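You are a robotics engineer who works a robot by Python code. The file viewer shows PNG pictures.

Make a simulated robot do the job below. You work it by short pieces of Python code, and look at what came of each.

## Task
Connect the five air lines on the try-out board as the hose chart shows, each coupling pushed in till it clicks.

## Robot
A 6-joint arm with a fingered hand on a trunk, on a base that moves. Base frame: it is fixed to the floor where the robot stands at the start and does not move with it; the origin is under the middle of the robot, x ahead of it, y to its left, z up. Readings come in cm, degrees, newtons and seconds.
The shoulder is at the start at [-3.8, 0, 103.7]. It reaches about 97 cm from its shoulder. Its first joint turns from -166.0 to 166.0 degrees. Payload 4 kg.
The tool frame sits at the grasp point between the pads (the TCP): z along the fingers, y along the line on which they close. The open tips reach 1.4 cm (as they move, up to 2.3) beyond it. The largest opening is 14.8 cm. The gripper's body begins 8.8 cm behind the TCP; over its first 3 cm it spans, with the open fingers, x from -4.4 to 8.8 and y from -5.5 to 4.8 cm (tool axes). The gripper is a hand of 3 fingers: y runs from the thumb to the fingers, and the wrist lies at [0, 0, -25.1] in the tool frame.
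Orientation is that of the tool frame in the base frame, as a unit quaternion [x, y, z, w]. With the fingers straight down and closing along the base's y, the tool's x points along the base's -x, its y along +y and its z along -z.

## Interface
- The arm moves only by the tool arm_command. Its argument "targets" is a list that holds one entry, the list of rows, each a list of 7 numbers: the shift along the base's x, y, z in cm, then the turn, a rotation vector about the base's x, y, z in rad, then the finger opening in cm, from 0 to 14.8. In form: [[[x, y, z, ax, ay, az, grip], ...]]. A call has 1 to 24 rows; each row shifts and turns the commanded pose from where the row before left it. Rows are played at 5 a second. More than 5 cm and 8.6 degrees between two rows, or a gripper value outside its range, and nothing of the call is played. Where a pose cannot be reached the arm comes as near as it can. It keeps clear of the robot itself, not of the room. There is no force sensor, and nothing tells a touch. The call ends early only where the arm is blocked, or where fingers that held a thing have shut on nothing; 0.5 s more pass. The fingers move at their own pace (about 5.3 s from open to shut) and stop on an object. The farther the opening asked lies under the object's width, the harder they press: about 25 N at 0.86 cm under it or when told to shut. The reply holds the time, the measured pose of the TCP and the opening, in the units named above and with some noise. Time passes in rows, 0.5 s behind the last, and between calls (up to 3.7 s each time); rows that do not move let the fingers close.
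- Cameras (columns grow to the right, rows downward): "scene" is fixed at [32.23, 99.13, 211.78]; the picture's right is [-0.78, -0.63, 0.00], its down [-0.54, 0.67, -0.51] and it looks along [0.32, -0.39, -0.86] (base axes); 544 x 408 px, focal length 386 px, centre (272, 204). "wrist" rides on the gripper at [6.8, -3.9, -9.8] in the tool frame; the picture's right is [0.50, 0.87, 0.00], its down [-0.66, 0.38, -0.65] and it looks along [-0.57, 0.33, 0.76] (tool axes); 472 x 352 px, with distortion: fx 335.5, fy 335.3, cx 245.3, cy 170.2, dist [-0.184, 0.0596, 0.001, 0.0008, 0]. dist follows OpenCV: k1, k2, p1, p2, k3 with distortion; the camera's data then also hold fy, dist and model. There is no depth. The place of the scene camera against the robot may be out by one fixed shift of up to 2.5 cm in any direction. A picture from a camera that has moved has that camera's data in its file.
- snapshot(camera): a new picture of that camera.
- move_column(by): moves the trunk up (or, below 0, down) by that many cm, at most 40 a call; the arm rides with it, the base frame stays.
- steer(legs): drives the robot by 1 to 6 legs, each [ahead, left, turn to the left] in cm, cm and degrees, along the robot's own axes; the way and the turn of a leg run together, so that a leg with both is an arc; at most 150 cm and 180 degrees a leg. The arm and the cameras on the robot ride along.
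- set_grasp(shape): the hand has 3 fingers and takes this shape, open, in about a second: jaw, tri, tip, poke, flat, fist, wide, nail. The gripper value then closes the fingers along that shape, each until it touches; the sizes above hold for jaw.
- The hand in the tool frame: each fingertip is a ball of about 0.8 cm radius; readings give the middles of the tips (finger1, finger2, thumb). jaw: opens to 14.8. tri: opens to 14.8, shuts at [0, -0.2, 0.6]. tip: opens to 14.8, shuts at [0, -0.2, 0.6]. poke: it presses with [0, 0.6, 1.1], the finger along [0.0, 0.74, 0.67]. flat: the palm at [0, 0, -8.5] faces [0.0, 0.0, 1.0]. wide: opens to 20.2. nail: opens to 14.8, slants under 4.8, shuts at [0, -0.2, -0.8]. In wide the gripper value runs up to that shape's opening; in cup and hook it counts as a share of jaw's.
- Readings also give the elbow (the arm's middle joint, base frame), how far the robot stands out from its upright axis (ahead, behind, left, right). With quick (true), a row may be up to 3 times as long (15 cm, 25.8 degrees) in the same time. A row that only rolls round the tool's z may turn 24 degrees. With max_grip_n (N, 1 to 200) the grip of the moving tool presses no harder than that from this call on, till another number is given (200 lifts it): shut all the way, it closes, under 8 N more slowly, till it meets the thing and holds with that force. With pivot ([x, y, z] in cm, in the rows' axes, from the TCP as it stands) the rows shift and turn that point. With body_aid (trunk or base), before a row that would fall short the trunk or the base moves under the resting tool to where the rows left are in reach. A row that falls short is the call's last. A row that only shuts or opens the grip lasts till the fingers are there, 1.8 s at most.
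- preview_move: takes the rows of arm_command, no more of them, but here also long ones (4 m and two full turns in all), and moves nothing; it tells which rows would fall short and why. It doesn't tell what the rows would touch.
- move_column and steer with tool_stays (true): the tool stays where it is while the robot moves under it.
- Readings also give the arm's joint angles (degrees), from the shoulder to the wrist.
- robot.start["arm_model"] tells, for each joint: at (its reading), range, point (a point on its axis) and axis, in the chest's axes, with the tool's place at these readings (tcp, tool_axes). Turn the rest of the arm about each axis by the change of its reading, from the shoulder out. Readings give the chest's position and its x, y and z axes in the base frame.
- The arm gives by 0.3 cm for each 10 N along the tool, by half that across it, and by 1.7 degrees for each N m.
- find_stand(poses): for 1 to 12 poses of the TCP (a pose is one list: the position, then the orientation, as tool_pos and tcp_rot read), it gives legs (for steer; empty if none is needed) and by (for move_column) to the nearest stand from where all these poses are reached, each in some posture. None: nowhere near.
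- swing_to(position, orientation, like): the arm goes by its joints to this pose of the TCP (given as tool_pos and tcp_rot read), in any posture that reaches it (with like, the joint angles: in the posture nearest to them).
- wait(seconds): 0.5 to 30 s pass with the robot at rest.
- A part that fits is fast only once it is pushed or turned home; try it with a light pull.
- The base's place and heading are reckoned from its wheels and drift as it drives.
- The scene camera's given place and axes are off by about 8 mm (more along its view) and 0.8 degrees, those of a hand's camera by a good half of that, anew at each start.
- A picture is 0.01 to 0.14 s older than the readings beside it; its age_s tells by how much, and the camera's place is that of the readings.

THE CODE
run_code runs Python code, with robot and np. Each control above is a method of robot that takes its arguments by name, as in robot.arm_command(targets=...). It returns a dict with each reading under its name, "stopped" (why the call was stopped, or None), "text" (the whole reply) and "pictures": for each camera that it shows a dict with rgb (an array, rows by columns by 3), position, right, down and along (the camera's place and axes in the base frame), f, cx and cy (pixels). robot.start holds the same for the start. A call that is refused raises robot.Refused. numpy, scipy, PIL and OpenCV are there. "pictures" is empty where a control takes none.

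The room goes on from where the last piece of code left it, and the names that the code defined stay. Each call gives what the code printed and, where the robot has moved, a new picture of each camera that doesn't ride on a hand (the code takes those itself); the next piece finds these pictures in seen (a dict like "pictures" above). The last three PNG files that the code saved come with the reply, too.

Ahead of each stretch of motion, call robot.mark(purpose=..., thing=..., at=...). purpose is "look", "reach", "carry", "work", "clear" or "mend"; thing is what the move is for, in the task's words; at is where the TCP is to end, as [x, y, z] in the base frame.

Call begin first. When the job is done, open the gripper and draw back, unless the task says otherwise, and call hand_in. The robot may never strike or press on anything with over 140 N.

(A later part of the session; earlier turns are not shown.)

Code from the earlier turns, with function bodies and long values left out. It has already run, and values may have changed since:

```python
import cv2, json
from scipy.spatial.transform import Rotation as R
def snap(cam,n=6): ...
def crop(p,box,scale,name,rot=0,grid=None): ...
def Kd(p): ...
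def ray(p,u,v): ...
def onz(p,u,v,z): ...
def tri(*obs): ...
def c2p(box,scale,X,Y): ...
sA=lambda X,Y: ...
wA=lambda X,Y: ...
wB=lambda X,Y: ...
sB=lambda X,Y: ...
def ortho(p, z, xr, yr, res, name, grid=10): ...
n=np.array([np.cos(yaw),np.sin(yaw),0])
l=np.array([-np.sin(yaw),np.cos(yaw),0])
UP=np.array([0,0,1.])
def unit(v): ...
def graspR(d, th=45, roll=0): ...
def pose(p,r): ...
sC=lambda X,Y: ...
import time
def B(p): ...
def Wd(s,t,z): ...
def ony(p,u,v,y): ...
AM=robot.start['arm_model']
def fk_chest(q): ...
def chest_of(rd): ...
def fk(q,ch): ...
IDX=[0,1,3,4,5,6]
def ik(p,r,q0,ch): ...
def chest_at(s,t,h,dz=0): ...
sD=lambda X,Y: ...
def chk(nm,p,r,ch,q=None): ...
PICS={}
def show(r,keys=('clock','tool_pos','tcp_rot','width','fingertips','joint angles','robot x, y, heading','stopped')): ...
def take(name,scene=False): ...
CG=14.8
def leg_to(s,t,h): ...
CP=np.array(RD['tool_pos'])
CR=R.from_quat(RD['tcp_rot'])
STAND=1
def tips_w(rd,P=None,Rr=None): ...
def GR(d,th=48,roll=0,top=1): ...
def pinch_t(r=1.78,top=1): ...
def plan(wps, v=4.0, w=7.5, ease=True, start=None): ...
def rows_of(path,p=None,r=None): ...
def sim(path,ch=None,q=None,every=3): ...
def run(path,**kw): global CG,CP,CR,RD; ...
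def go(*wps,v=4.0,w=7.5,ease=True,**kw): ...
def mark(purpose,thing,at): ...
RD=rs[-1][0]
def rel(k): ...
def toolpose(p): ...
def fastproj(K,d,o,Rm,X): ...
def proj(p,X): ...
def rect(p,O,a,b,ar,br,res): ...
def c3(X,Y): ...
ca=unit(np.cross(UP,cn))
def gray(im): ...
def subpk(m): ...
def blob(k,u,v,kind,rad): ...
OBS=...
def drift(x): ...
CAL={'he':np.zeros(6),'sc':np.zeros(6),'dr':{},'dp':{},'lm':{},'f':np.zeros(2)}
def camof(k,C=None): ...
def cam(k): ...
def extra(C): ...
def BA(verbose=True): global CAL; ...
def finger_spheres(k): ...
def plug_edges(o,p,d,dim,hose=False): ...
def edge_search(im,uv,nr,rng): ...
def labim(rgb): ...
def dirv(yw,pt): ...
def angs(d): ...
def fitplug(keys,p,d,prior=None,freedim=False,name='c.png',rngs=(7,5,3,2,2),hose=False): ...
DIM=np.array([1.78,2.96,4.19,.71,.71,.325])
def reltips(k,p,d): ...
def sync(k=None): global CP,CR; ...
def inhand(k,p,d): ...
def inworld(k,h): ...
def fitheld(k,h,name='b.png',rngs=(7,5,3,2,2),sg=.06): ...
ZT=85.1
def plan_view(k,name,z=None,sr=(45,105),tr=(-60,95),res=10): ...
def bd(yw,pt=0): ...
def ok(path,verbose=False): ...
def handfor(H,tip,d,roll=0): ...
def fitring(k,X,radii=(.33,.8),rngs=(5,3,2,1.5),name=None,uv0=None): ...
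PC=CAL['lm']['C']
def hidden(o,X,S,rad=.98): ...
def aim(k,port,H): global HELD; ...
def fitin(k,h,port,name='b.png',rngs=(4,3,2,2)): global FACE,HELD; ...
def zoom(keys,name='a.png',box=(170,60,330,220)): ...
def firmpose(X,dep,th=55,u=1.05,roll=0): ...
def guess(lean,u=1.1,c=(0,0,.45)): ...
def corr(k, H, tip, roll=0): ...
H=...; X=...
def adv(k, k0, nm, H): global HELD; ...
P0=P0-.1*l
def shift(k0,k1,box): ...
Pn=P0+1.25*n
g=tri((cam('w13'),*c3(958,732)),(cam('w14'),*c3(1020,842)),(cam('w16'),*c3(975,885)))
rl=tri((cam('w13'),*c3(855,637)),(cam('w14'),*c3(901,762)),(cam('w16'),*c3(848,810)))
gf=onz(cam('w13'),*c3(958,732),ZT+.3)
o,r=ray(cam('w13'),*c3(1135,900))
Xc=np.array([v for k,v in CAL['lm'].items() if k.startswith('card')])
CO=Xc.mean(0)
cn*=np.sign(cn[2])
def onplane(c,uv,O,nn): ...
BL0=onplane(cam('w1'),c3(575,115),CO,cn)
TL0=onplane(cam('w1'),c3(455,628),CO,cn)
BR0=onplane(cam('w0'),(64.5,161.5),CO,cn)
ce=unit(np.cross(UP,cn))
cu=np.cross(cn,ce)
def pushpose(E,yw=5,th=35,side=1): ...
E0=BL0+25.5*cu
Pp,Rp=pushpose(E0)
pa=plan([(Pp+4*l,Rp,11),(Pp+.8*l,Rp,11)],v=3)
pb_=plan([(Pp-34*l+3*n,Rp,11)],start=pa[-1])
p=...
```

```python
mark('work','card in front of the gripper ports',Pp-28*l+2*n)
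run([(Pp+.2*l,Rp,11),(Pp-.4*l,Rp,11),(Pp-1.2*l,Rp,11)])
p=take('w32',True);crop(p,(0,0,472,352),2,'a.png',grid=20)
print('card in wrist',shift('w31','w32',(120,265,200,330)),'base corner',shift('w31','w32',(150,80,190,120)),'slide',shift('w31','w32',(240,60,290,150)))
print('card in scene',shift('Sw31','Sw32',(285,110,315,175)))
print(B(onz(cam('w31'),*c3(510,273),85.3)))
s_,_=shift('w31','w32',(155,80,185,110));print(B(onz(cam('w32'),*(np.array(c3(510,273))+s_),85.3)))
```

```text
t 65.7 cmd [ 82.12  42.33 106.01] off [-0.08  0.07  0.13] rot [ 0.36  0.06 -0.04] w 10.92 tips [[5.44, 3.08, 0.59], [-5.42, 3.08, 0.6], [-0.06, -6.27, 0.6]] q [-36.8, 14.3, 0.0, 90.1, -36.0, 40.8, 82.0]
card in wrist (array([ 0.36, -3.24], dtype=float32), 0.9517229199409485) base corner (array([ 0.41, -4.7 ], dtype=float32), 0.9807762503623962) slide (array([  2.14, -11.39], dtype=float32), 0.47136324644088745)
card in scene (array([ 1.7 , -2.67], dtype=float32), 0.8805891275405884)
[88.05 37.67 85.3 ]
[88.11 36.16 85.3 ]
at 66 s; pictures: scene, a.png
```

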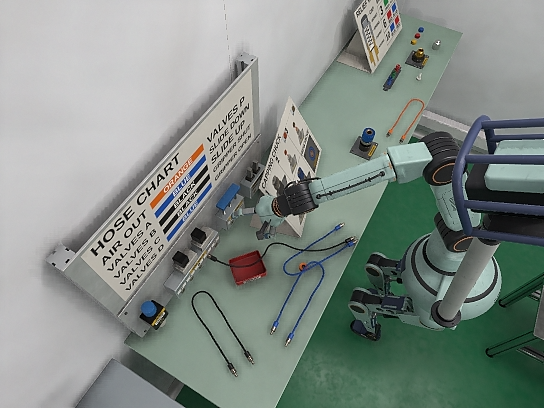

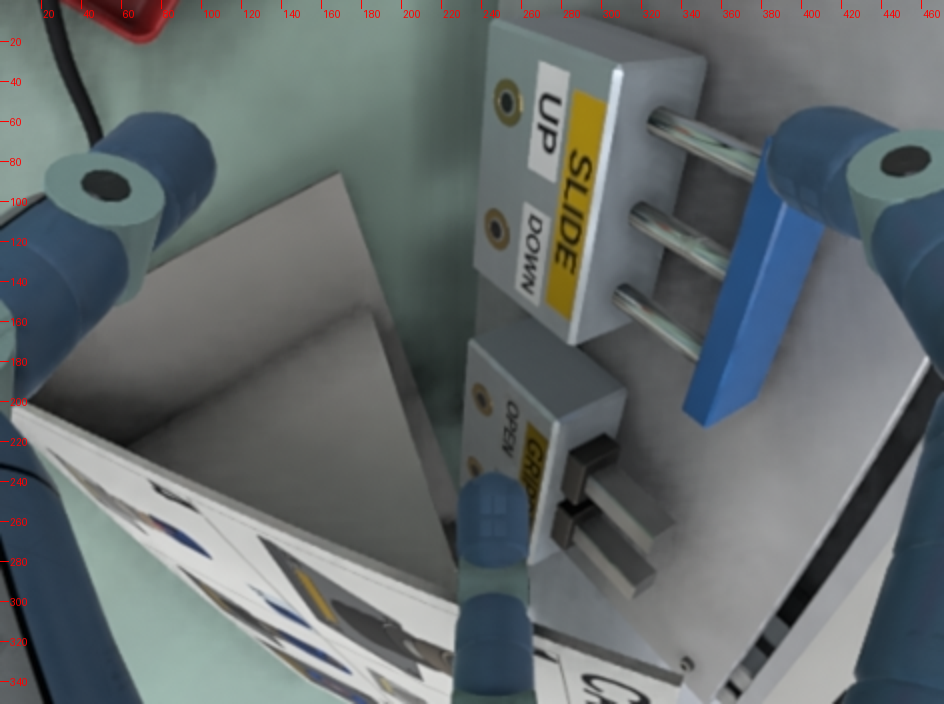

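```python
CC0=(BL0+BR0)/2+8.4*np.cross(UP,ce);CC0[2]=ZT
cref=cv2.GaussianBlur(gray(rect(cam('Sw0'),BL0,ce,cu,(0,42),(0,30),4)[0]),(0,0),1)
def cardT(x,P): return R.from_euler('z',x[2],degrees=True).apply(P-CC0)+CC0+x[0]*n+x[1]*l
def cardpose(k,x0):
    c=cam(k);A,Bq=np.meshgrid(np.arange(0,42,.25),np.arange(0,30,.25));G=(BL0+A[...,None]*ce+Bq[...,None]*cu).reshape(-1,3);g=gray(c['rgb'])
    def cost(x):
        uv=proj(c,cardT(x,G)).reshape(*A.shape,2).astype(np.float32);im=cv2.GaussianBlur(cv2.remap(g,uv[...,0],uv[...,1],cv2.INTER_LINEAR),(0,0),1)
        return np.minimum(np.abs(im-cref),30).mean()
    from scipy.optimize import minimize
    st=min(([x0[0]+a,x0[1]+b,x0[2]+y] for a in np.arange(-3,3.1,.75) for b in np.arange(-2,2.1,1) for y in range(-9,10,3)),key=cost)
    s=minimize(cost,st,method='Nelder-Mead',options={'initial_simplex':np.array(st)+np.vstack([np.zeros(3),np.diag([.4,.5,1.5])]),'xatol':.01})
    print('card shift s,t,yaw',s.x,'cost %.1f'%s.fun,{nm:B(cardT(s.x,P))[:2].round(1).tolist() for nm,P in(('FL',BL0),('FR',BR0),('RR',BR0+19.1*np.cross(UP,ce)),('TL',TL0))});return s.x
cx=cardpose('Sw32',[0,-1.5,0])
go((Pp-13*l+1.3*n,Rp,11),v=2)
p=take('w33',True);crop(p,(0,0,472,352),2,'a.png',grid=20)
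cx=cardpose('Sw33',[.5,-13.3,-1]);plan_view('Sw33','c.png')
```

```text
card shift s,t,yaw [ 0.08 -1.52  0.04] cost 13.9 {'FL': [69.5, 31.1], 'FR': [80.5, -9.4], 'RR': [98.9, -4.4], 'TL': [84.0, 35.1]}
t 67.7 cmd [ 83.42  30.53 106.01] off [-0.03 -0.02  0.01] rot [ 0.36  0.06 -0.04] w 10.97 tips [[5.44, 3.08, 0.59], [-5.48, 3.11, 0.59], [-0.06, -6.27, 0.6]] q [-22.8, 7.0, 0.0, 99.3, -25.3, 32.2, 64.1]
card shift s,t,yaw [  1.24 -13.39  -0.65] cost 13.6 {'FL': [70.9, 19.4], 'FR': [81.4, -21.2], 'RR': [99.9, -16.5], 'TL': [85.4, 23.3]}
at 68 s; pictures: scene, a.png, c.png
```

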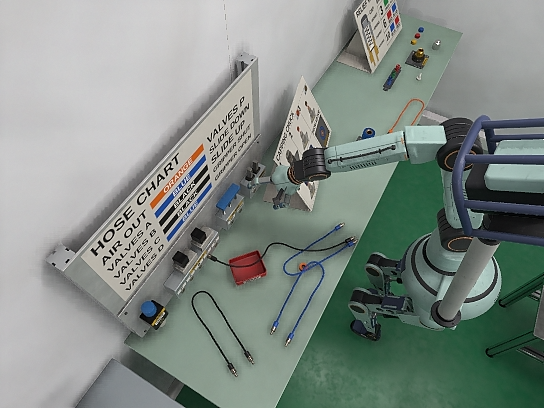

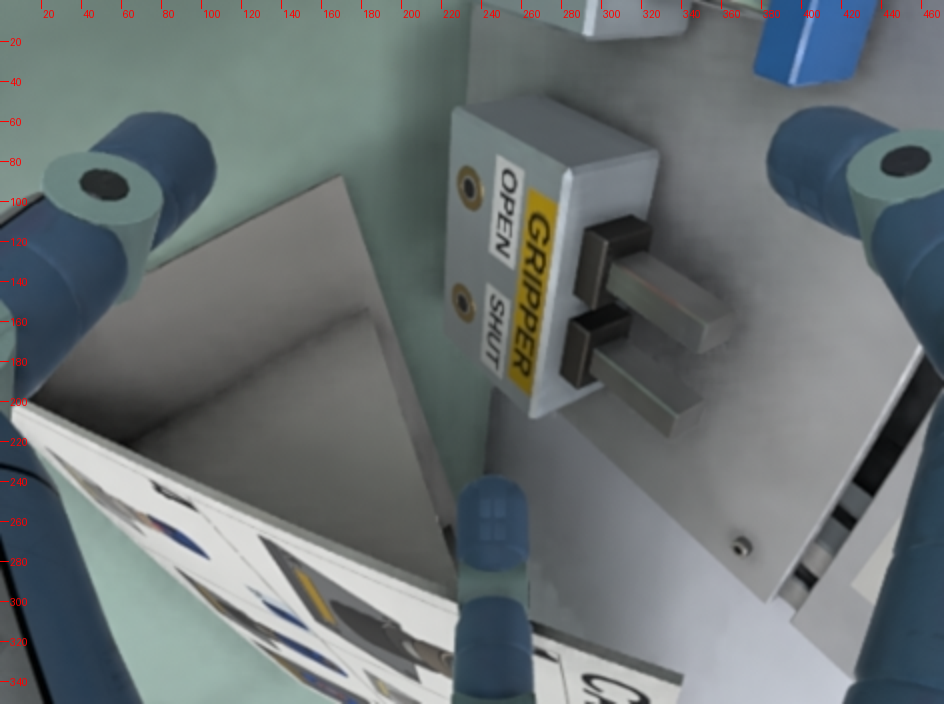

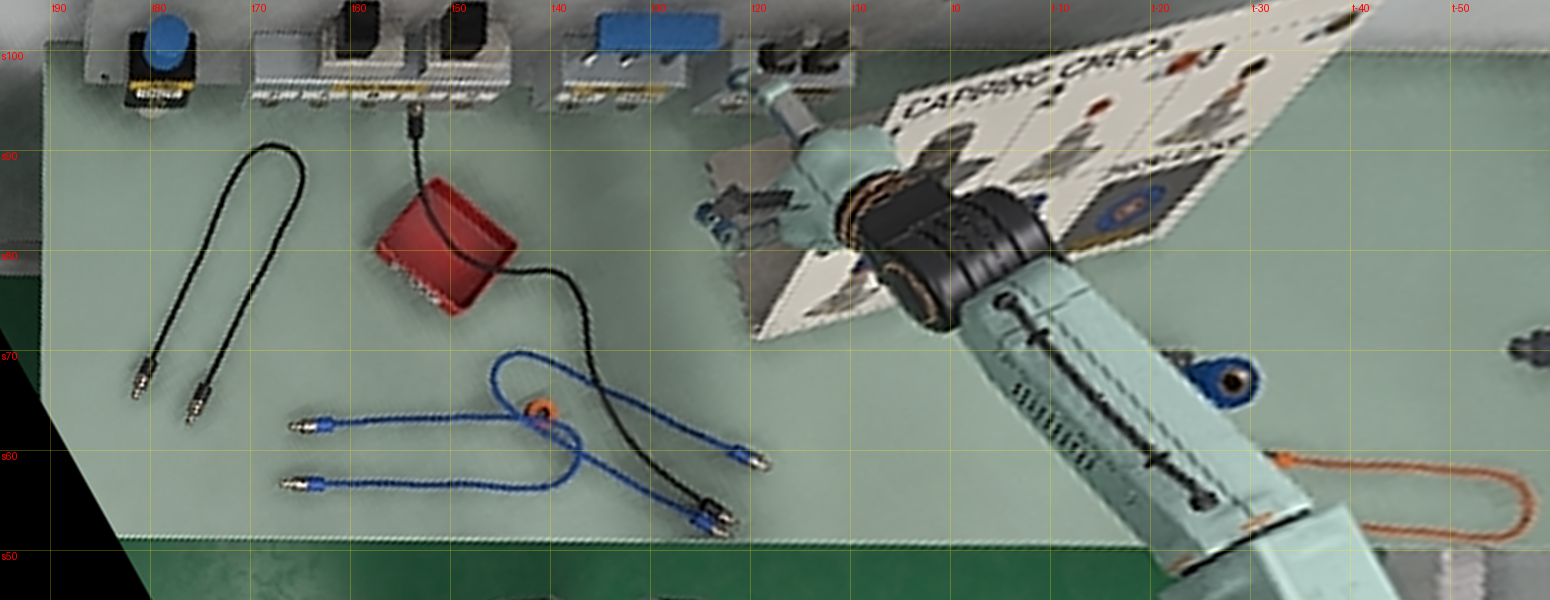

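```python
go((Pp-26*l+3.9*n,Rp,11),v=2)
p=take('w34',True);crop(p,(0,0,472,352),2,'a.png',grid=20)
cx=cardpose('Sw34',[2.5,-26.3,-4]);plan_view('Sw34','c.png')
HELD=None
for k,nms in(('w31',('UP','DOWN','OPEN')),('w32',('UP','DOWN','OPEN')),('w33',('OPEN','SHUT'))):
    for nm in nms:
        m,Xr=fitring(k,CAL['lm'][nm],radii=(.89,),rngs=(3,2,1.5,1));OBS.append((k,nm,*m,.4))
for k,nm in(('w14','C'),('w21','C'),('w26','D'),('w16','B'),('w29','D')):
    m,Xr=fitring(k,CAL['lm'][nm],radii=(.51,.89),rngs=(3,2,1.5,1));OBS.append((k,nm,*m,.3))
_ex=extra
def extra(C):
    L=C['lm'];return _ex(C)+[(L[k][2]-L['C'][2])/.02 for k in('UP','DOWN','OPEN','SHUT','OUT')]
t0=time.time();BA();print(time.time()-t0)
for k in('OUT','P','A','B','C','D','UP','DOWN','OPEN','SHUT','b1a','b2a'): print(k,B(CAL['lm'][k]),CAL['sd']['lm'][k])
crop(PICS['Sw34'],(275,205,375,285),14,'b.png',grid=10)
```

```text
t 70.0 cmd [ 86.02  17.53 106.01] off [0.06 0.13 0.02] rot [ 0.26  0.01 -0.07] w 10.97 tips [[5.44, 3.08, 0.59], [-5.54, 3.24, 0.62], [-0.06, -6.27, 0.6]] q [-4.9, 6.0, 0.0, 99.6, -0.9, 28.9, 30.4]
card shift s,t,yaw [  2.73 -26.38  -4.18] cost 14.8 {'FL': [73.5, 7.2], 'FR': [81.5, -34.0], 'RR': [100.2, -30.4], 'TL': [88.2, 10.2]}
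ring w31 [91.2  41.75 94.09] [0.88] 32 0.1 [250.59  75.74]
ring w31 [91.2  36.28 94.03] [0.88] 32 0.11 [245.65 134.52]
ring w31 [91.2  26.45 93.91] [0.89] 32 0.11 [239.09 213.44]
ring w32 [91.2  41.81 94.19] [0.88] 32 0.14 [253.36  50.87]
ring w32 [91.2  36.33 94.11] [0.88] 32 0.07 [247.8  114.25]
ring w32 [91.2  26.53 93.99] [0.88] 32 0.07 [240.65 199.33]
ring w33 [91.2  26.57 93.86] [0.89] 32 0.08 [234.32  93.84]
ring w33 [91.2  21.02 93.79] [0.89] 32 0.13 [231.06 151.09]
ring w14 [91.22 56.04 94.19] [0.51 0.88] 64 0.07 [297.65  83.96]
ring w21 [91.22 56.17 94.19] [0.52 0.87] 64 0.1 [279.28  83.76]
ring w26 [91.19 51.47 94.13] [0.5  0.89] 64 0.02 [285.93 189.89]
ring w16 [91.24 60.6  94.12] [0.5  0.89] 64 0.05 [192.78  24.8 ]
ring w29 [91.19 51.59 94.16] [0.5  0.88] 64 0.09 [268.74 164.12]
Sw0 39 rms 0.12 [(0, [-0.3, 0.2]), (1, [0.2, 0.0])] None
Sw1 2 rms 0.36 [(0, [-0.6, 0.3]), (1, [0.2, -0.0])] None
Sw3 2 rms 0.43 [(2, [0.0, -0.5]), (0, [0.7, 0.2])] None
w0 42 rms 0.08 [] [ 0.    0.   -0.01 -0.02  0.   -0.  ]
w1 25 rms 0.08 [] [ 0.    0.    0.02  0.02 -0.01 -0.02]
w12 5 rms 0.10 [] [-0.    0.   -0.   -0.    0.01  0.01]
w13 2 rms 0.02 [] [ 0.01  0.01  0.    0.   -0.    0.  ]
w14 1 rms 0.06 [] [-0.    0.04 -0.02  0.    0.    0.01]
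w16 1 rms 0.02 [] [ 0.01 -0.01  0.01  0.   -0.   -0.  ]
w2 19 rms 0.05 [] [-0.    0.01  0.    0.02  0.    0.02]
w21 1 rms 0.07 [] [-0.03 -0.05  0.   -0.    0.   -0.01]
w26 1 rms 0.06 [] [ 0.03  0.03 -0.    0.   -0.    0.01]
w29 1 rms 0.02 [] [-0.01 -0.01  0.   -0.    0.   -0.  ]
w30 5 rms 0.10 [] [ 0.   -0.03  0.01 -0.02 -0.01 -0.01]
w31 3 rms 0.06 [] [-0.   -0.    0.01 -0.   -0.   -0.  ]
w32 3 rms 0.07 [] [-0.03 -0.01 -0.02 -0.01  0.02 -0.01]
w33 2 rms 0.06 [] [ 0.02  0.02  0.    0.01 -0.01  0.01]
w3b 1 rms 0.04 [] [-0. -0. -0. -0.  0.  0.]
he [-0.03 -0.01  0.39 -0.15 -0.1   0.31] [0.09 0.07 0.1  0.09 0.07 0.08] 
sc [ 1.2  -0.84 -1.75  1.16  0.73  0.19] [0.31 0.35 0.39 0.11 0.16 0.11] f [-0.05  0.01] dr {0: array([ 0.27,  0.07, -0.26])}
1.4326648712158203
OUT [91.54 80.18 94.14] [0.16 0.2  0.08]
P [91.31 69.6  94.14] [0.09 0.1  0.08]
A [91.29 65.11 94.14] [0.08 0.08 0.08]
B [91.27 60.62 94.14] [0.07 0.07 0.08]
C [91.24 56.12 94.14] [0.06 0.06 0.08]
D [91.22 51.63 94.14] [0.06 0.06 0.07]
UP [91.15 41.82 94.14] [0.06 0.06 0.08]
DOWN [91.1  36.41 94.14] [0.06 0.07 0.08]
OPEN [91.02 26.78 94.14] [0.06 0.07 0.08]
SHUT [90.97 21.38 94.14] [0.07 0.09 0.08]
b1a [60.32 20.23 85.74] [0.16 0.13 0.17]
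b2a [62.54 62.59 85.74] [0.12 0.15 0.17]
at 70 s; pictures: scene, a.png, c.png, b.png
```

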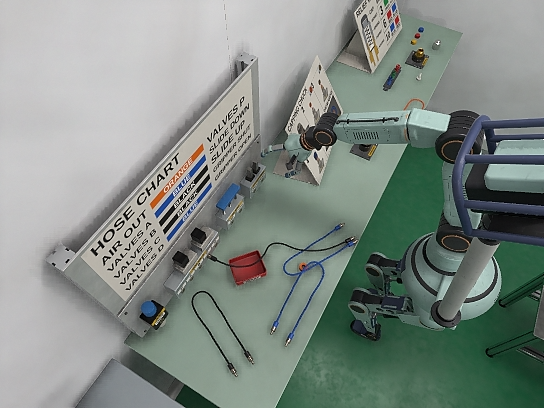

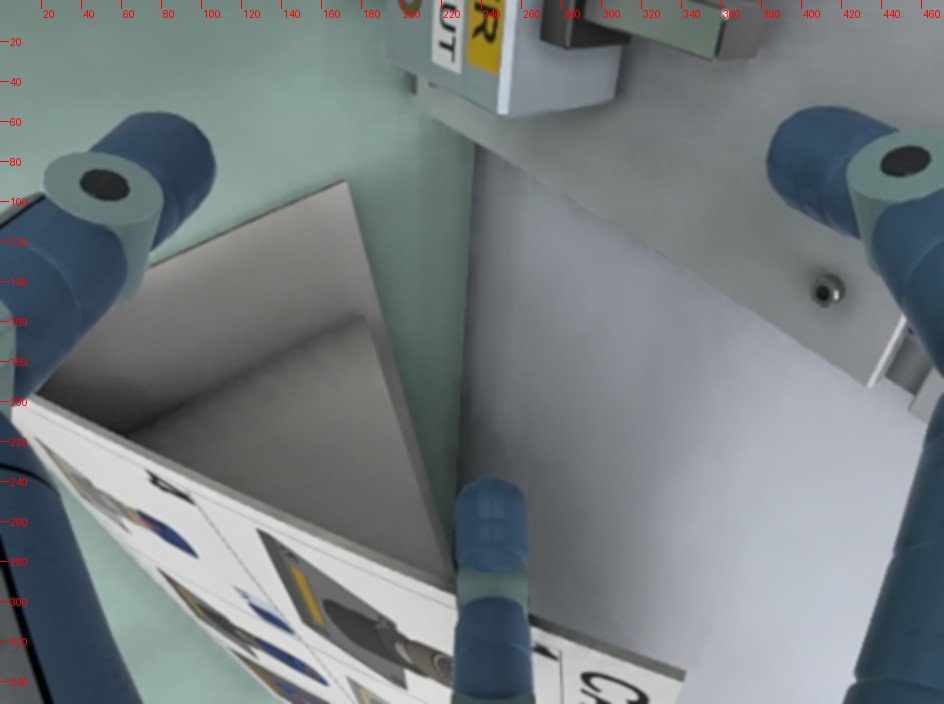

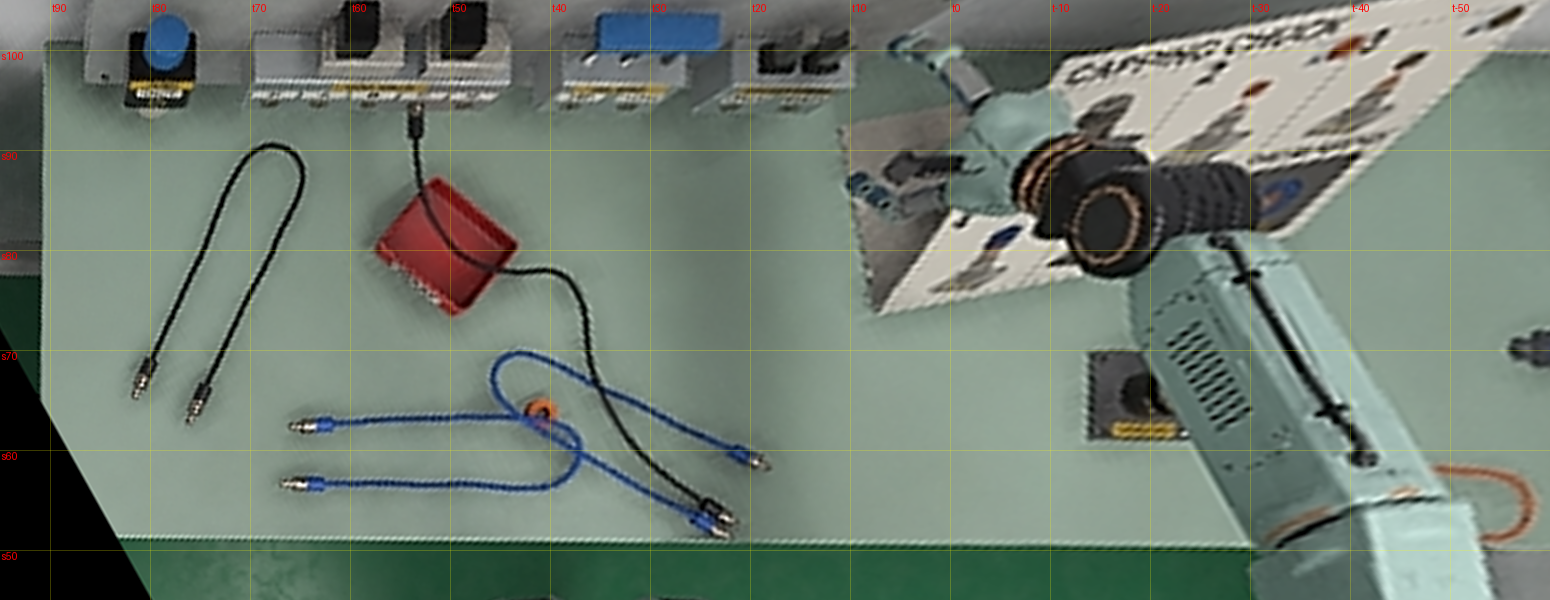

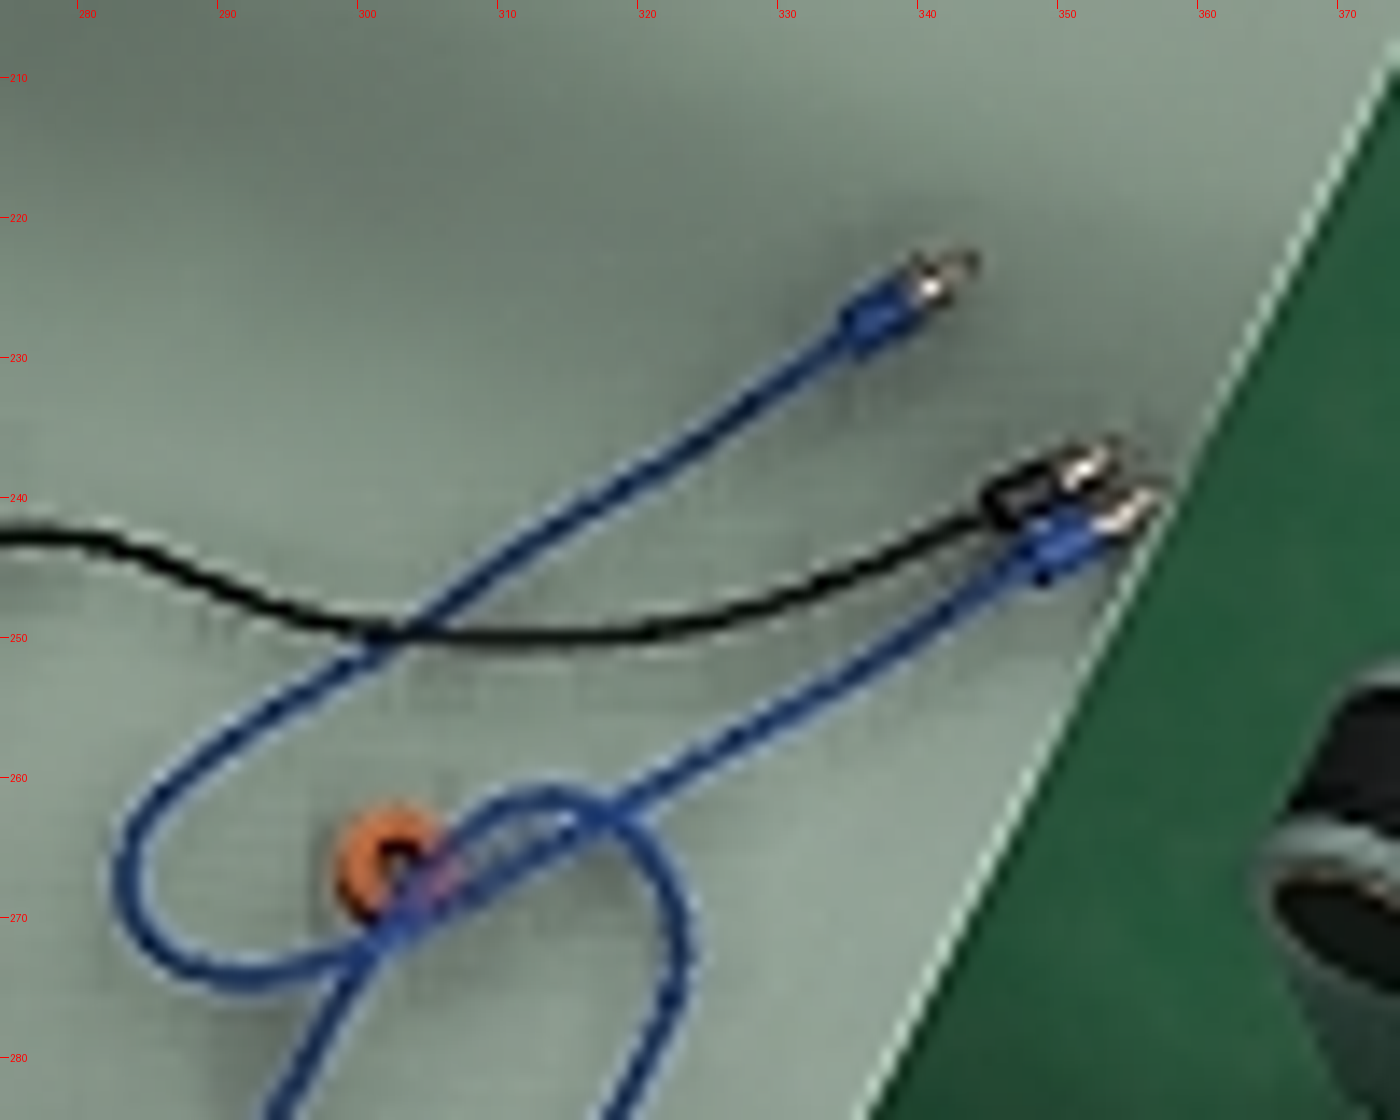

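```python
chL=chest_at(29,46,9.3)
qB=[0,20,0,110,0,-40,60]
def chkB(nm,p,r,ch):
    out=[]
    for q4 in(-120,0,120):
        s,e=ik(np.array(p,float),r,[0,25,0,100,q4,-60,60],ch);s=(s+180)%360-180
        if s[5]<0 and s[3]>0 and not any(np.allclose(s,o,atol=1) for o in out): out.append(s);print(nm,s[IDX].round(0),round(e,2))
    return out[0] if out else None
chkB('ktail',Wd(54,24,87),GR(bd(-120),60),chL)
chkB('b1a',Wd(60,21,87),GR(bd(-112),60),chL)
chkB('b2',Wd(56.5,63,87),GR(bd(90),60),chL)
chkB('k1',Wd(66,75,87),GR(bd(155),60),chL)
for k in('OUT','B','D','UP','OPEN','SHUT'): chkB(k,CAL['lm'][k]-2.5*n,GR(n,62),chL)
Ph=Wd(58,29-34,101);Rh=GR(bd(-120),55)
qh=chkB('hover now',Ph,Rh,chest_of(RD))
pa=plan([(Wd(83,20,109),Rp,8),(Wd(74,19,112),GR(n,50)*R.from_euler('z',-15,degrees=True),5)]);q1=sim(pa)
def simswing(qa,qb):
    for a in np.linspace(0,1,9):
        P,Rr,pts=fk(qa+(qb-qa)*a,chest_of(RD));print(B(P).round(0),B(pts[5]).round(0),end=' | ')
simswing(q1,qh)
print('rack',B(onz(cam('Sw34'),486,351,0)),B(onz(cam('Sw34'),500,303,0)),B(onz(cam('Sw34'),543,407,0)),B(onz(cam('Sw34'),400,407,0)),B(onz(cam('Sw34'),300,407,0)))
```

```text
ktail [  4.  27. 125. 124. -68.  42.] 0.0
b1a [  6.  29. 118. 117. -67.  37.] 0.0
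b2 [   8.   22.  140. -102.  -63.   68.] 0.0
k1 [ -18.   51.   68. -145.  -99.   94.] 0.0
OUT [-40.  34.  96.  69. -41.  11.] 0.0
B [-20.  22. 117.  34. -35.  37.] 0.0
D [ -8.  19. 122.  14. -34.  51.] 0.0
UP [  6.  19. 122. -10. -34.  67.] 0.0
OPEN [ 25.  24. 114. -43. -37.  89.] 0.0
SHUT [ 31.  27. 109. -53. -38.  96.] 0.0
hover now [ -0.  10. 115. 134. -83.  23.] 0.0
2 tcp [ 80.  20. 110.] q [-10.  -5. 110. -12.  26.  49.] wr [ 64.  19. 130.] el [ 32.  13. 141.]  
5 tcp [ 74.  19. 112.] q [-14. -18. 127. -47.  17.  98.] wr [ 55.  19. 128.] el [ 24.  11. 141.]  
[ 74.  19. 112.] [ 55.  19. 128.] | [ 77.  23. 113.] [ 57.  19. 127.] | [ 81.  23. 115.] [ 59.  18. 126.] | [ 85.  18. 117.] [ 60.  18. 124.] | [ 86.  10. 117.] [ 62.  17. 123.] | [ 83.   2. 115.] [ 64.  16. 121.] | [ 77.  -5. 110.] [ 65.  15. 119.] | [ 68.  -8. 105.] [ 67.  14. 117.] | [ 58.  -5. 101.] [ 68.  13. 115.] | rack [-30.38   1.26   0.  ] [-31.29 -28.3    0.  ] [-60.65  13.94   0.  ] [ 0.11 47.91  0.  ] [42.37 71.54  0.  ]
at 70 s; pictures: none, as the robot has not moved
```

```python
mark('clear','card in front of the gripper ports',Wd(73,18,110))
pa=plan([(Wd(83,19.5,108),Rp,8),(Wd(73,18,110),GR(bd(-15),50)*R.from_euler('z',-25,degrees=True),5)])
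if ok(pa,True):
    run(pa);take('w35',True)
    mark('reach','free end of the black air line',Wd(73,52,110))
    def drive(s,t,h=9.3,**kw):
        global RD,STAND,CP,CR
        a=RD['robot x, y, heading'];RD=robot.steer(legs=[leg_to(s,t,h)],**kw);b=RD['robot x, y, heading'];show(RD)
        CAL['dr'][STAND+1]=CAL['dr'].get(STAND,np.zeros(3)).copy();STAND+=1;sync()
    drive(29,46)
    p=take('w36',True);crop(p,(0,0,472,352),3,'a.png',grid=20);crop(PICS['w35'],(0,0,472,352),2,'b.png',grid=20)
```

```text
q min [-22. -16. 101. -70.  25.  33.] max [ -6.   4. 128.  -3.  33. 124.] end [-22. -16. 128. -70.  33. 124.] maxstep 23.0
2 tcp [ 80.  19. 109.] q [-11.  -4. 111. -20.  26.  56.] wr [ 65.  20. 128.] el [ 33.  13. 141.]  
5 tcp [ 74.  18. 110.] q [-21. -14. 126. -65.  30. 116.] wr [ 56.  23. 127.] el [ 27.  11. 141.]  
6 tcp [ 73.  18. 110.] q [-22. -16. 128. -70.  33. 124.] wr [ 54.  23. 126.] el [ 26.  10. 141.]  
t 72.0 cmd [ 73.  18. 110.] off [-0.09  0.09  0.11] rot [ 0.3  -0.24 -0.08] w 4.82 tips [[2.72, 1.62, 0.63], [-2.79, 1.59, 0.62], [-0.03, -3.27, 0.62]] q [-22.7, -15.8, 0.0, 128.0, -69.5, 33.1, 124.2]
{'clock': 75.7, 'tool_pos': [63.57, 63.23, 110.09], 'tcp_rot': [0.824, 0.376, 0.366, 0.213], 'width': 4.83, 'fingertips': [[2.72, 1.62, 0.63], [-2.9, 1.55, 0.54], [-0.03, -3.27, 0.62]], 'joint angles': [-22.7, -15.8, 0.0, 128.0, -69.4, 33.1, 124.0], 'robot x, y, heading': [20.85, 50.33, 9.5], 'stopped': None}
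at 76 s; pictures: scene, a.png, b.png
```

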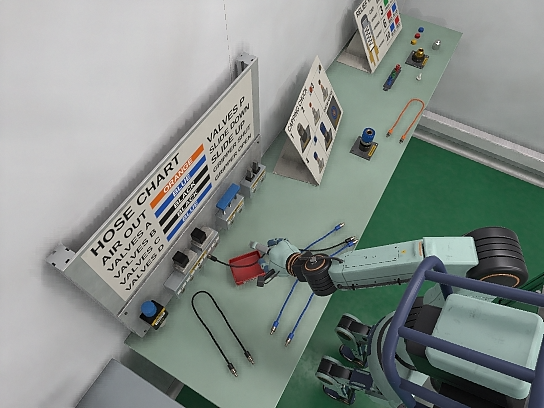

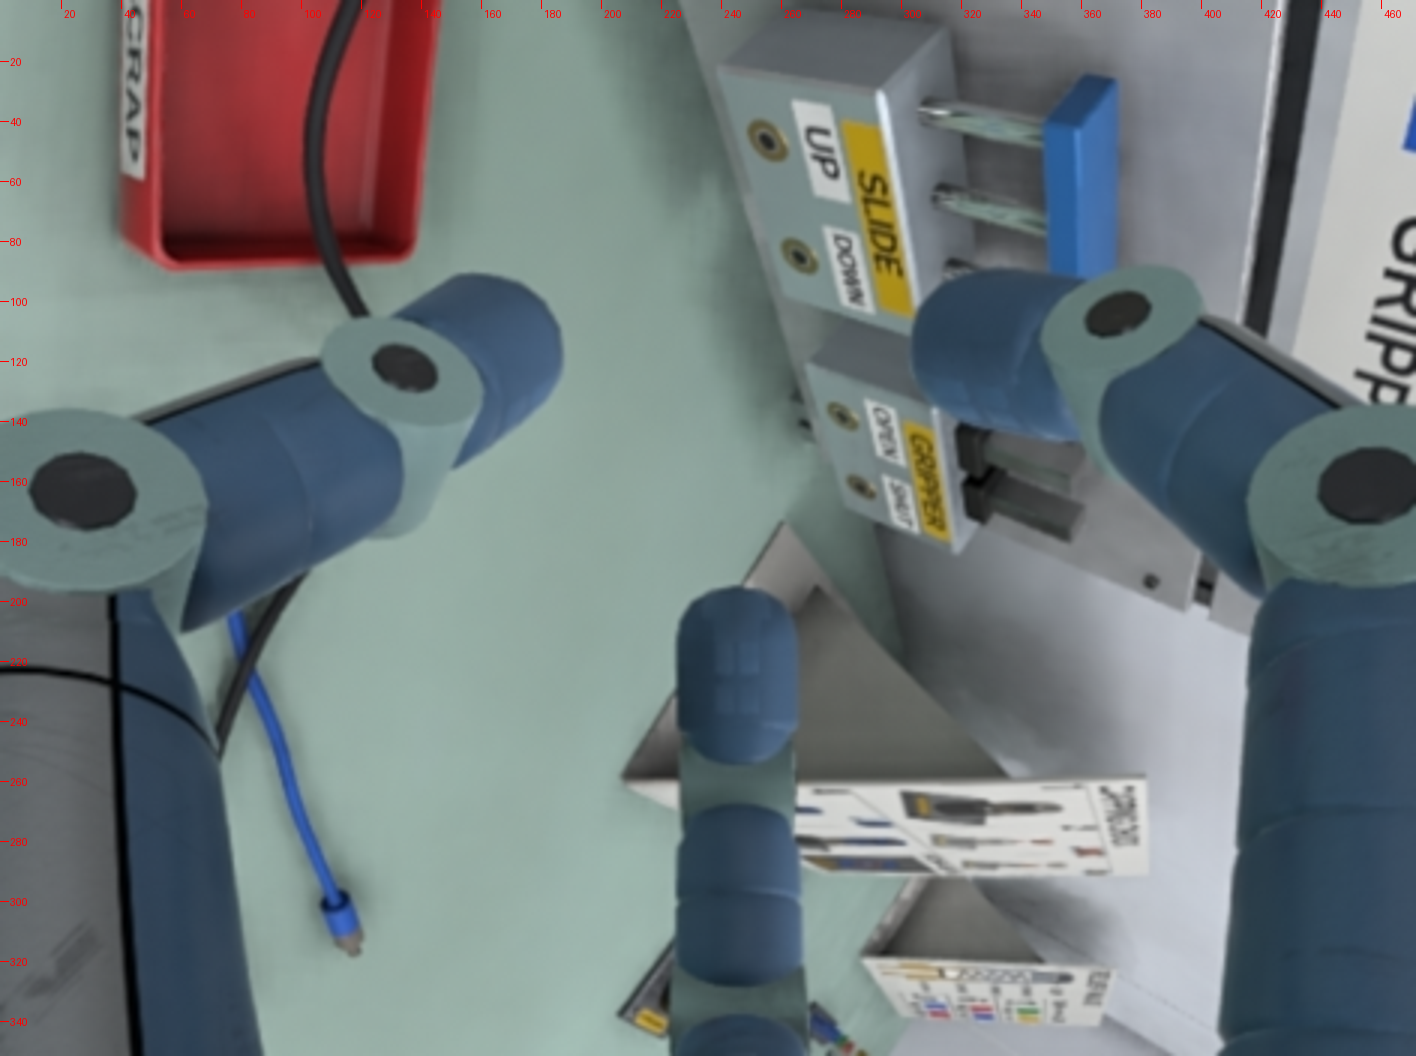

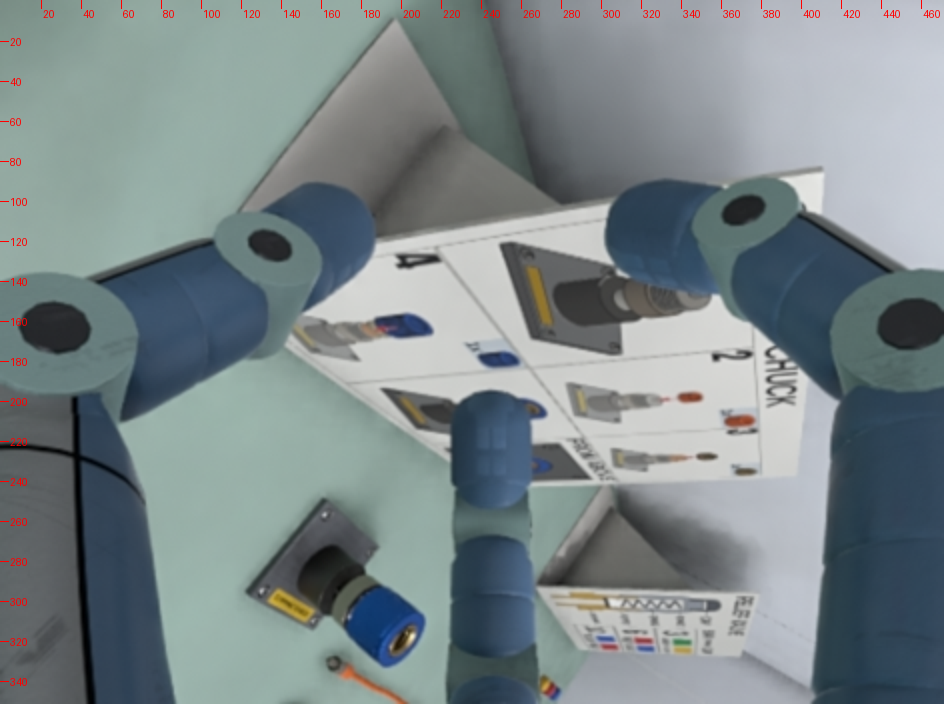

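```python
HELD=None
for nm,uv in(('UP',(768,141)),('DOWN',(800,256)),('OPEN',(843,417)),('SHUT',(861,486))):
    m,Xr=fitring('w36',CAL['lm'][nm],radii=(.89,),uv0=c3(*uv),rngs=(2,1.5,1));OBS.append(('w36',nm,*m,.3))
OBS+=[('w36','fixA',*c3(618,1013),.7),('w35','fixA',247/2-.5,591/2-.5,.7),('Sw0','fixA',*sD(596,803),.7)]
OBS+=[('w36','cRL',*c3(784,521),.5),('w35','cRL',395/2-.5,18/2-.5,.5),('w34','cRL',346/2-.5,181/2-.5,.5)]
OBS+=[('w36','screwR',*blob('w36',*c3(1151,582),'dark',2.5),.5),('w34','screwR',*blob('w34',411,146,'dark',4),.7),('w33','screwR',*blob('w33',369,274,'dark',3),.7)]
OBS+=[('w36','relFL',*c3(863,958),.7),('w35','relFL',539/2-.5,583/2-.5,.7)]
BA(False);print(CAL['dr'],CAL['sd']['dr'],CAL['he'],CAL['dp']['w36'])
def setdrift():
    global DRz,DRt
    DRz,DRt=drift(CAL['dr'].get(STAND,np.zeros(3)))
setdrift()
def chestM(): c=chest_of(RD);return DRz.apply(c[0])+DRt,DRz.as_matrix()@c[1]
def sync(k=None):
    global CP,CR
    P,Rr=toolpose(PICS[k] if k else {'rd':RD});CP,CR=DRz.apply(P)+DRt,DRz*Rr
def rows_of(path):
    p,r=CP,CR;rows=[]
    for P,Rr,g in path:
        rows.append([float(x) for x in DRz.inv().apply(P-p)]+[float(x) for x in DRz.inv().apply((Rr*r.inv()).as_rotvec())]+[float(g)]);p,r=P,Rr
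    return rows
def run(path,**kw):
    global CP,CR,CG,RD,OFF
    k=int(np.ceil(len(path)/24));m=int(np.ceil(len(path)/k))
    for i in range(0,len(path),m):
        part=path[i:i+m];RD=robot.arm_command(targets=[rows_of(part)],**kw);CP,CR,CG=part[-1]
        P,Rr=toolpose({'rd':RD});OFF=B(DRz.apply(P)+DRt-CP);dr=np.degrees((DRz*Rr*CR.inv()).magnitude())
        print('t',RD['clock'],'cmd',B(CP),'off',OFF,'rot %.2f'%dr,'w',RD['width'],'tips',RD['fingertips'],'q',np.round(RD['joint angles'])[IDX])
        if RD['stopped'] or 'out of reach' in RD['text']: print('STOPPED',RD['text']);sync();raise RuntimeError('stopped')
    return True
def ok(path,verbose=False):
    ch=chestM();q=RD['joint angles'];good=True;Q=[np.array(q)[IDX]]
    for P,Rr,g in path:
        q,e=ik(P,Rr,q,ch);Q.append(q[IDX])
        if e>.1 or q[3]<20 or any(not AM['range'][j][0]+1<q[j]<AM['range'][j][1]-1 for j in IDX): good=False
    Q=np.array(Q);st=np.abs(np.diff(Q,axis=0)).max();print('q min',Q.min(0).round(0),'max',Q.max(0).round(0),'maxstep',st.round(0))
    sub=path if len(path)<=24 else [path[i] for i in np.linspace(0,len(path)-1,24).round().astype(int)]
    t=robot.preview_move(targets=[rows_of(sub)])['text'].split('\n')[0]
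    if 'every row' not in t: good=False;print(t)
    if st>30: good=False
    if not good or verbose: sim(path,ch)
    return good
def mark(purpose,thing,at): robot.mark(purpose=purpose,thing=thing,at=[float(x) for x in DRz.inv().apply(np.array(at)-DRt)])
sync('w36')
def sceneplug(k,tipuv,rearuv,z=85.8):
    a=onz(cam(k),*tipuv,z);b=onz(cam(k),*rearuv,z);d=unit(a-b);print('rear',B(b),'yaw',angs(d)[0]-9.3,'len',np.linalg.norm(a-b));return b,d
sE=lambda X,Y:c2p((275,205),14,X,Y)
pk,dk=sceneplug('Sw34',sE(1122,448),sE(985,512));pB,dB=sceneplug('Sw34',sE(1165,490),sE(1028,560));pA,dA=sceneplug('Sw34',sE(977,258),sE(845,340))
Ph=pk-3*dk+UP*12;Rh=GR(dk,55);qh=chkB('hover',Ph,Rh,chestM());simswing(np.array(RD['joint angles']),qh)
```

```text
ring w36 [91.15 41.77 93.96] [0.88] 32 0.11 [255.47  46.6 ]
ring w36 [91.1  36.36 93.97] [0.88] 32 0.02 [266.04  85.03]
ring w36 [91.02 26.74 93.98] [0.88] 32 0.09 [280.4  138.37]
ring w36 [90.97 21.33 93.97] [0.85] 32 0.05 [286.52 161.91]
{0: array([ 0.28,  0.08, -0.27]), 2: array([ 0.14, -0.04, -0.1 ])} {0: array([0.12, 0.1 , 0.11]), 2: array([0.1 , 0.08, 0.15])} [-0.02 -0.01  0.41 -0.17 -0.09  0.32] [ 0.   -0.    0.02 -0.02 -0.03 -0.  ]
rear [54.94 25.01 85.8 ] yaw -124.44293065943636 len 4.1420263977906595
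rear [53.44 25.71 85.8 ] yaw -122.64492213852522 len 4.2185240999178335
rear [60.1  22.23 85.8 ] yaw -117.17874001185568 len 4.419063014325922
hover [  3.  13. 117. 135. -80.  26.] 0.0
[ 73.  52. 110.] [ 54.  57. 126.] | [ 73.  57. 106.] [ 56.  56. 125.] | [ 76.  61. 107.] [ 58.  55. 123.] | [ 82.  59. 109.] [ 60.  54. 122.] | [ 86.  51. 111.] [ 62.  52. 120.] | [ 85.  40. 110.] [ 64.  51. 118.] | [ 79.  30. 106.] [ 66.  49. 116.] | [ 68.  25. 101.] [ 67.  47. 114.] | [57. 27. 98.] [ 68.  44. 112.] |
at 76 s; pictures: none, as the robot has not moved
```

```python
def swing(q):
    global RD
    P,Rr,_=fk(q,chest_of(RD));RD=robot.swing_to(position=[float(x) for x in P],orientation=[float(x) for x in Rr.as_quat()],like=[float(x) for x in q]);show(RD);sync()
qm=np.array([-6,-6,0,128,65,-42,55.]);simswing(np.array(RD['joint angles']),qm)
mark('reach','free end of the black air line',pk)
swing(qm)
Ph=pk-4*dk+UP*8;Rh=GR(dk,58)
pa=plan([(Wd(68,31,103),GR(bd(-85),60),4.2),(Ph,Rh,4.2)])
if ok(pa):
    run(pa);p=take('w37',True);crop(p,(0,0,472,352),3,'a.png',grid=20)
```

```text
[ 73.  52. 110.] [ 54.  57. 126.] | [ 72.  55. 107.] [ 55.  56. 125.] | [ 73.  58. 107.] [ 56.  55. 125.] | [ 75.  60. 108.] [ 56.  55. 124.] | [ 77.  60. 110.] [ 57.  54. 123.] | [ 80.  57. 112.] [ 58.  53. 122.] | [ 82.  51. 113.] [ 58.  52. 122.] | [ 82.  44. 113.] [ 59.  51. 121.] | [ 79.  37. 112.] [ 59.  50. 120.] | {'clock': 78.8, 'tool_pos': [72.46, 49.04, 112.43], 'tcp_rot': [0.772, -0.236, 0.586, 0.066], 'width': 4.83, 'fingertips': [[2.72, 1.62, 0.63], [-2.9, 1.55, 0.54], [-0.03, -3.27, 0.62]], 'joint angles': [-5.4, -6.3, 0.0, 128.4, 64.0, -41.5, 56.0], 'robot x, y, heading': [20.85, 50.36, 9.5], 'stopped': None}
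q min [-10.  -6. 116.  64. -79.  15.] max [  1.  20. 128. 134. -42.  56.] maxstep 9.0
t 82.0 cmd [57.2 28.3 93.8] off [-0.2   0.16 -0.05] rot 0.41 w 4.18 tips [[2.5, 1.48, 0.61], [-2.44, 1.37, 0.56], [-0.02, -2.93, 0.53]] q [  1.  20. 117. 134. -79.  32.]
at 82 s; pictures: scene, a.png
```

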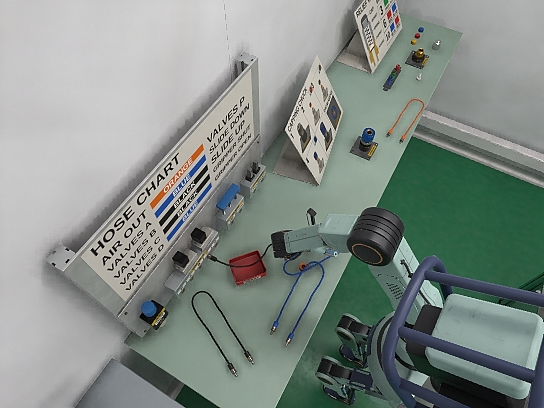

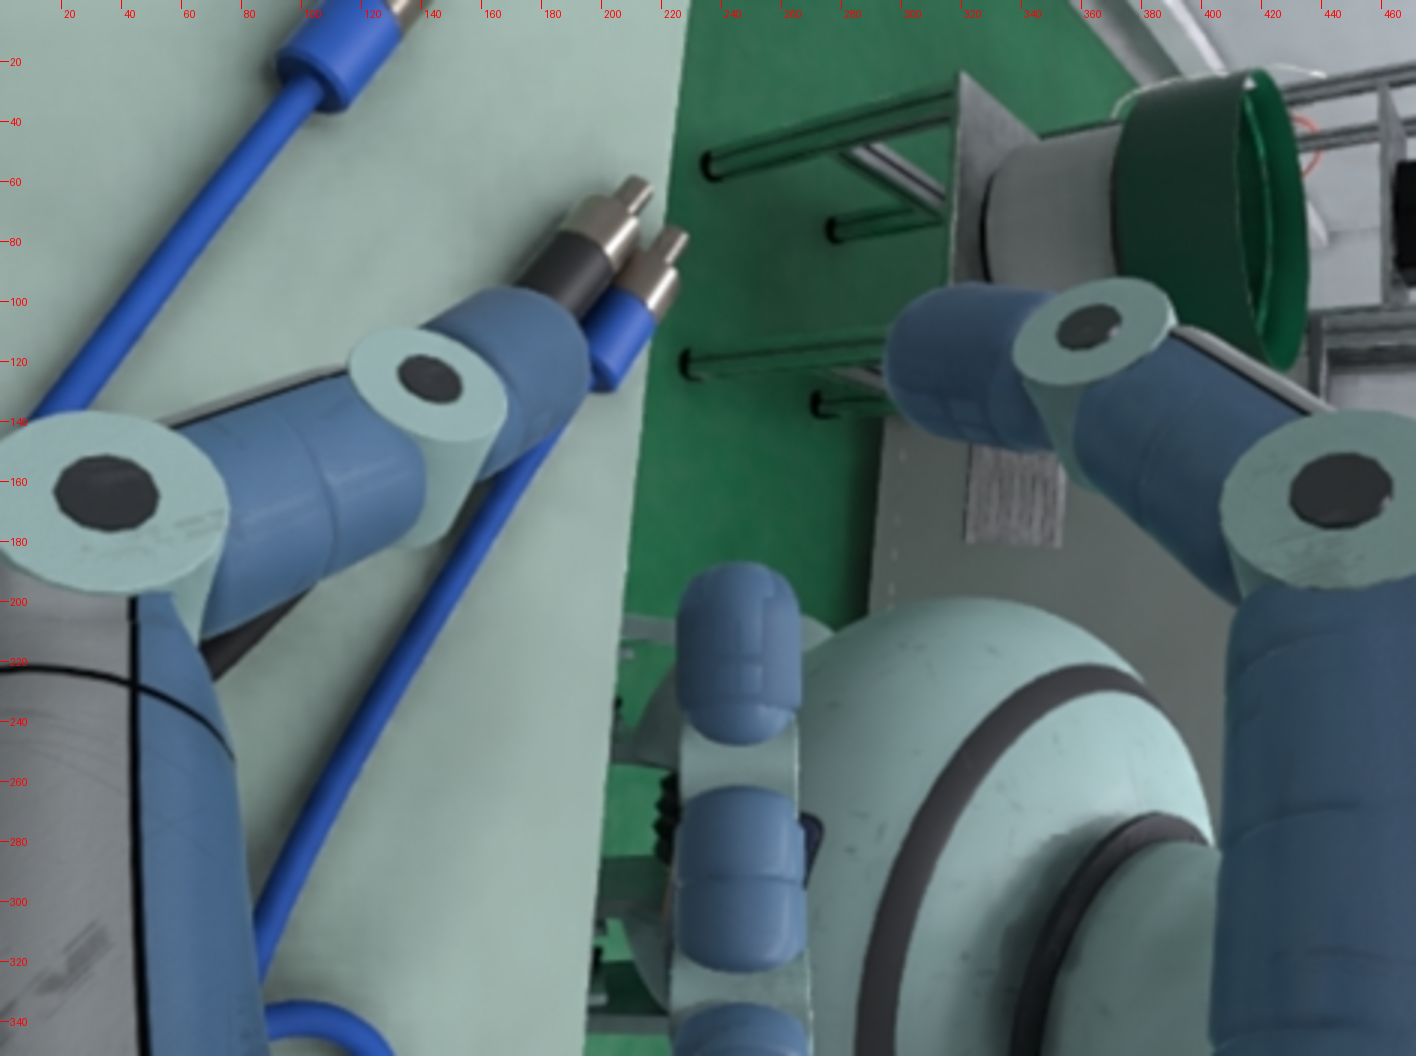

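```python
FACE=1e9
def ontable(zs=.05,z=85.75): return lambda p,d:[d[2]/.01,(p[2]-z)/zs]
pk,dk=fitplug(['w37'],pk,dk,prior=ontable(),name='b.png');pB,dB=fitplug(['w37'],pB,dB,prior=ontable(),name=None,rngs=(4,3,2))
S=cam('Sw34')
hk=np.array([onz(S,*sE(*a),85.6) for a in((900,553),(800,600),(700,627),(600,637))]);hb=np.array([onz(S,*sE(*a),85.6) for a in((950,612),(850,672),(750,730),(650,787))])
lf=np.cross(UP,dk);print([((x-pk)@dk).round(1) for x in hk],[((x-pk)@lf).round(1) for x in hk],[((x-pk)@dk).round(1) for x in hb],[((x-pk)@lf).round(1) for x in hb],(pA-pk)@dk,(pA-pk)@lf)
o,r=ray(cam('w37'),*c3(240,640));print([(z,((o+r*(z-o[2])/r[2]-pk)@dk).round(1),((o+r*(z-o[2])/r[2]-pk)@lf).round(1)) for z in(85.4,86,86.6)])
ua=-6.0;yk=np.interp(-ua,-(hk-pk)@dk,(hk-pk)@lf);yb=np.interp(-ua,-(hb-pk)@dk,(hb-pk)@lf);print(yk,yb)
Rg=GR(dk,48);Q=pk+ua*dk+((yk+yb)/2+1.73)*lf;Q[2]=86.0;P1=Q-Rg.apply(pinch_t(2.0))
pa=plan([(P1+2.5*UP,Rg,2.7),(P1,Rg,2.7)],v=2,w=5)
pb_=plan([(P1+1.3*lf+.6*dk,Rg,2.7),(P1+2.0*lf+3.6*dk,Rg,2.9)],v=1,start=pa[-1])
if ok(pa+pb_):
    mark('work','free end of the black air line',pb_[-1][0])
    run(pa+pb_);p=take('w38',True);crop(p,(0,0,472,352),3,'a.png',grid=20)
```

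```text
fit rear [54.6  24.79 85.75] yaw/pitch [-113.19   -2.3 ] sd [0.04 0.03 0.05 0.4  0.53] n [62] med 0.52 []
fit rear [52.84 25.52 85.3 ] yaw/pitch [-109.8     0.36] sd [0.11 0.06 0.13 0.46 0.53] n [67] med 0.61 []
[np.float64(-2.8), np.float64(-5.8), np.float64(-8.4), np.float64(-10.8)] [np.float64(0.3), np.float64(0.4), np.float64(0.9), np.float64(1.9)] [np.float64(-2.6), np.float64(-5.8), np.float64(-8.8), np.float64(-11.9)] [np.float64(-1.7), np.float64(-1.9), np.float64(-2.0), np.float64(-2.2)] -0.7942558750971317 6.013111350948207
[(85.4, np.float64(-8.2), np.float64(0.8)), (86, np.float64(-8.3), np.float64(1.0)), (86.6, np.float64(-8.4), np.float64(1.2))]
0.4262636859570955 -1.892098552572601
q min [  1.  19. 117. 133. -79.  29.] max [  9.  23. 119. 137. -61.  32.] maxstep 5.0
t 84.8 cmd [58.27 24.98 86.99] off [0.18 0.32 0.27] rot 0.51 w 2.95 tips [[1.86, 1.14, 0.53], [-2.02, 1.09, 0.48], [0.01, -2.22, 0.59]] q [  9.  23. 118. 134. -61.  28.]
at 85 s; pictures: scene, b.png, a.png
```

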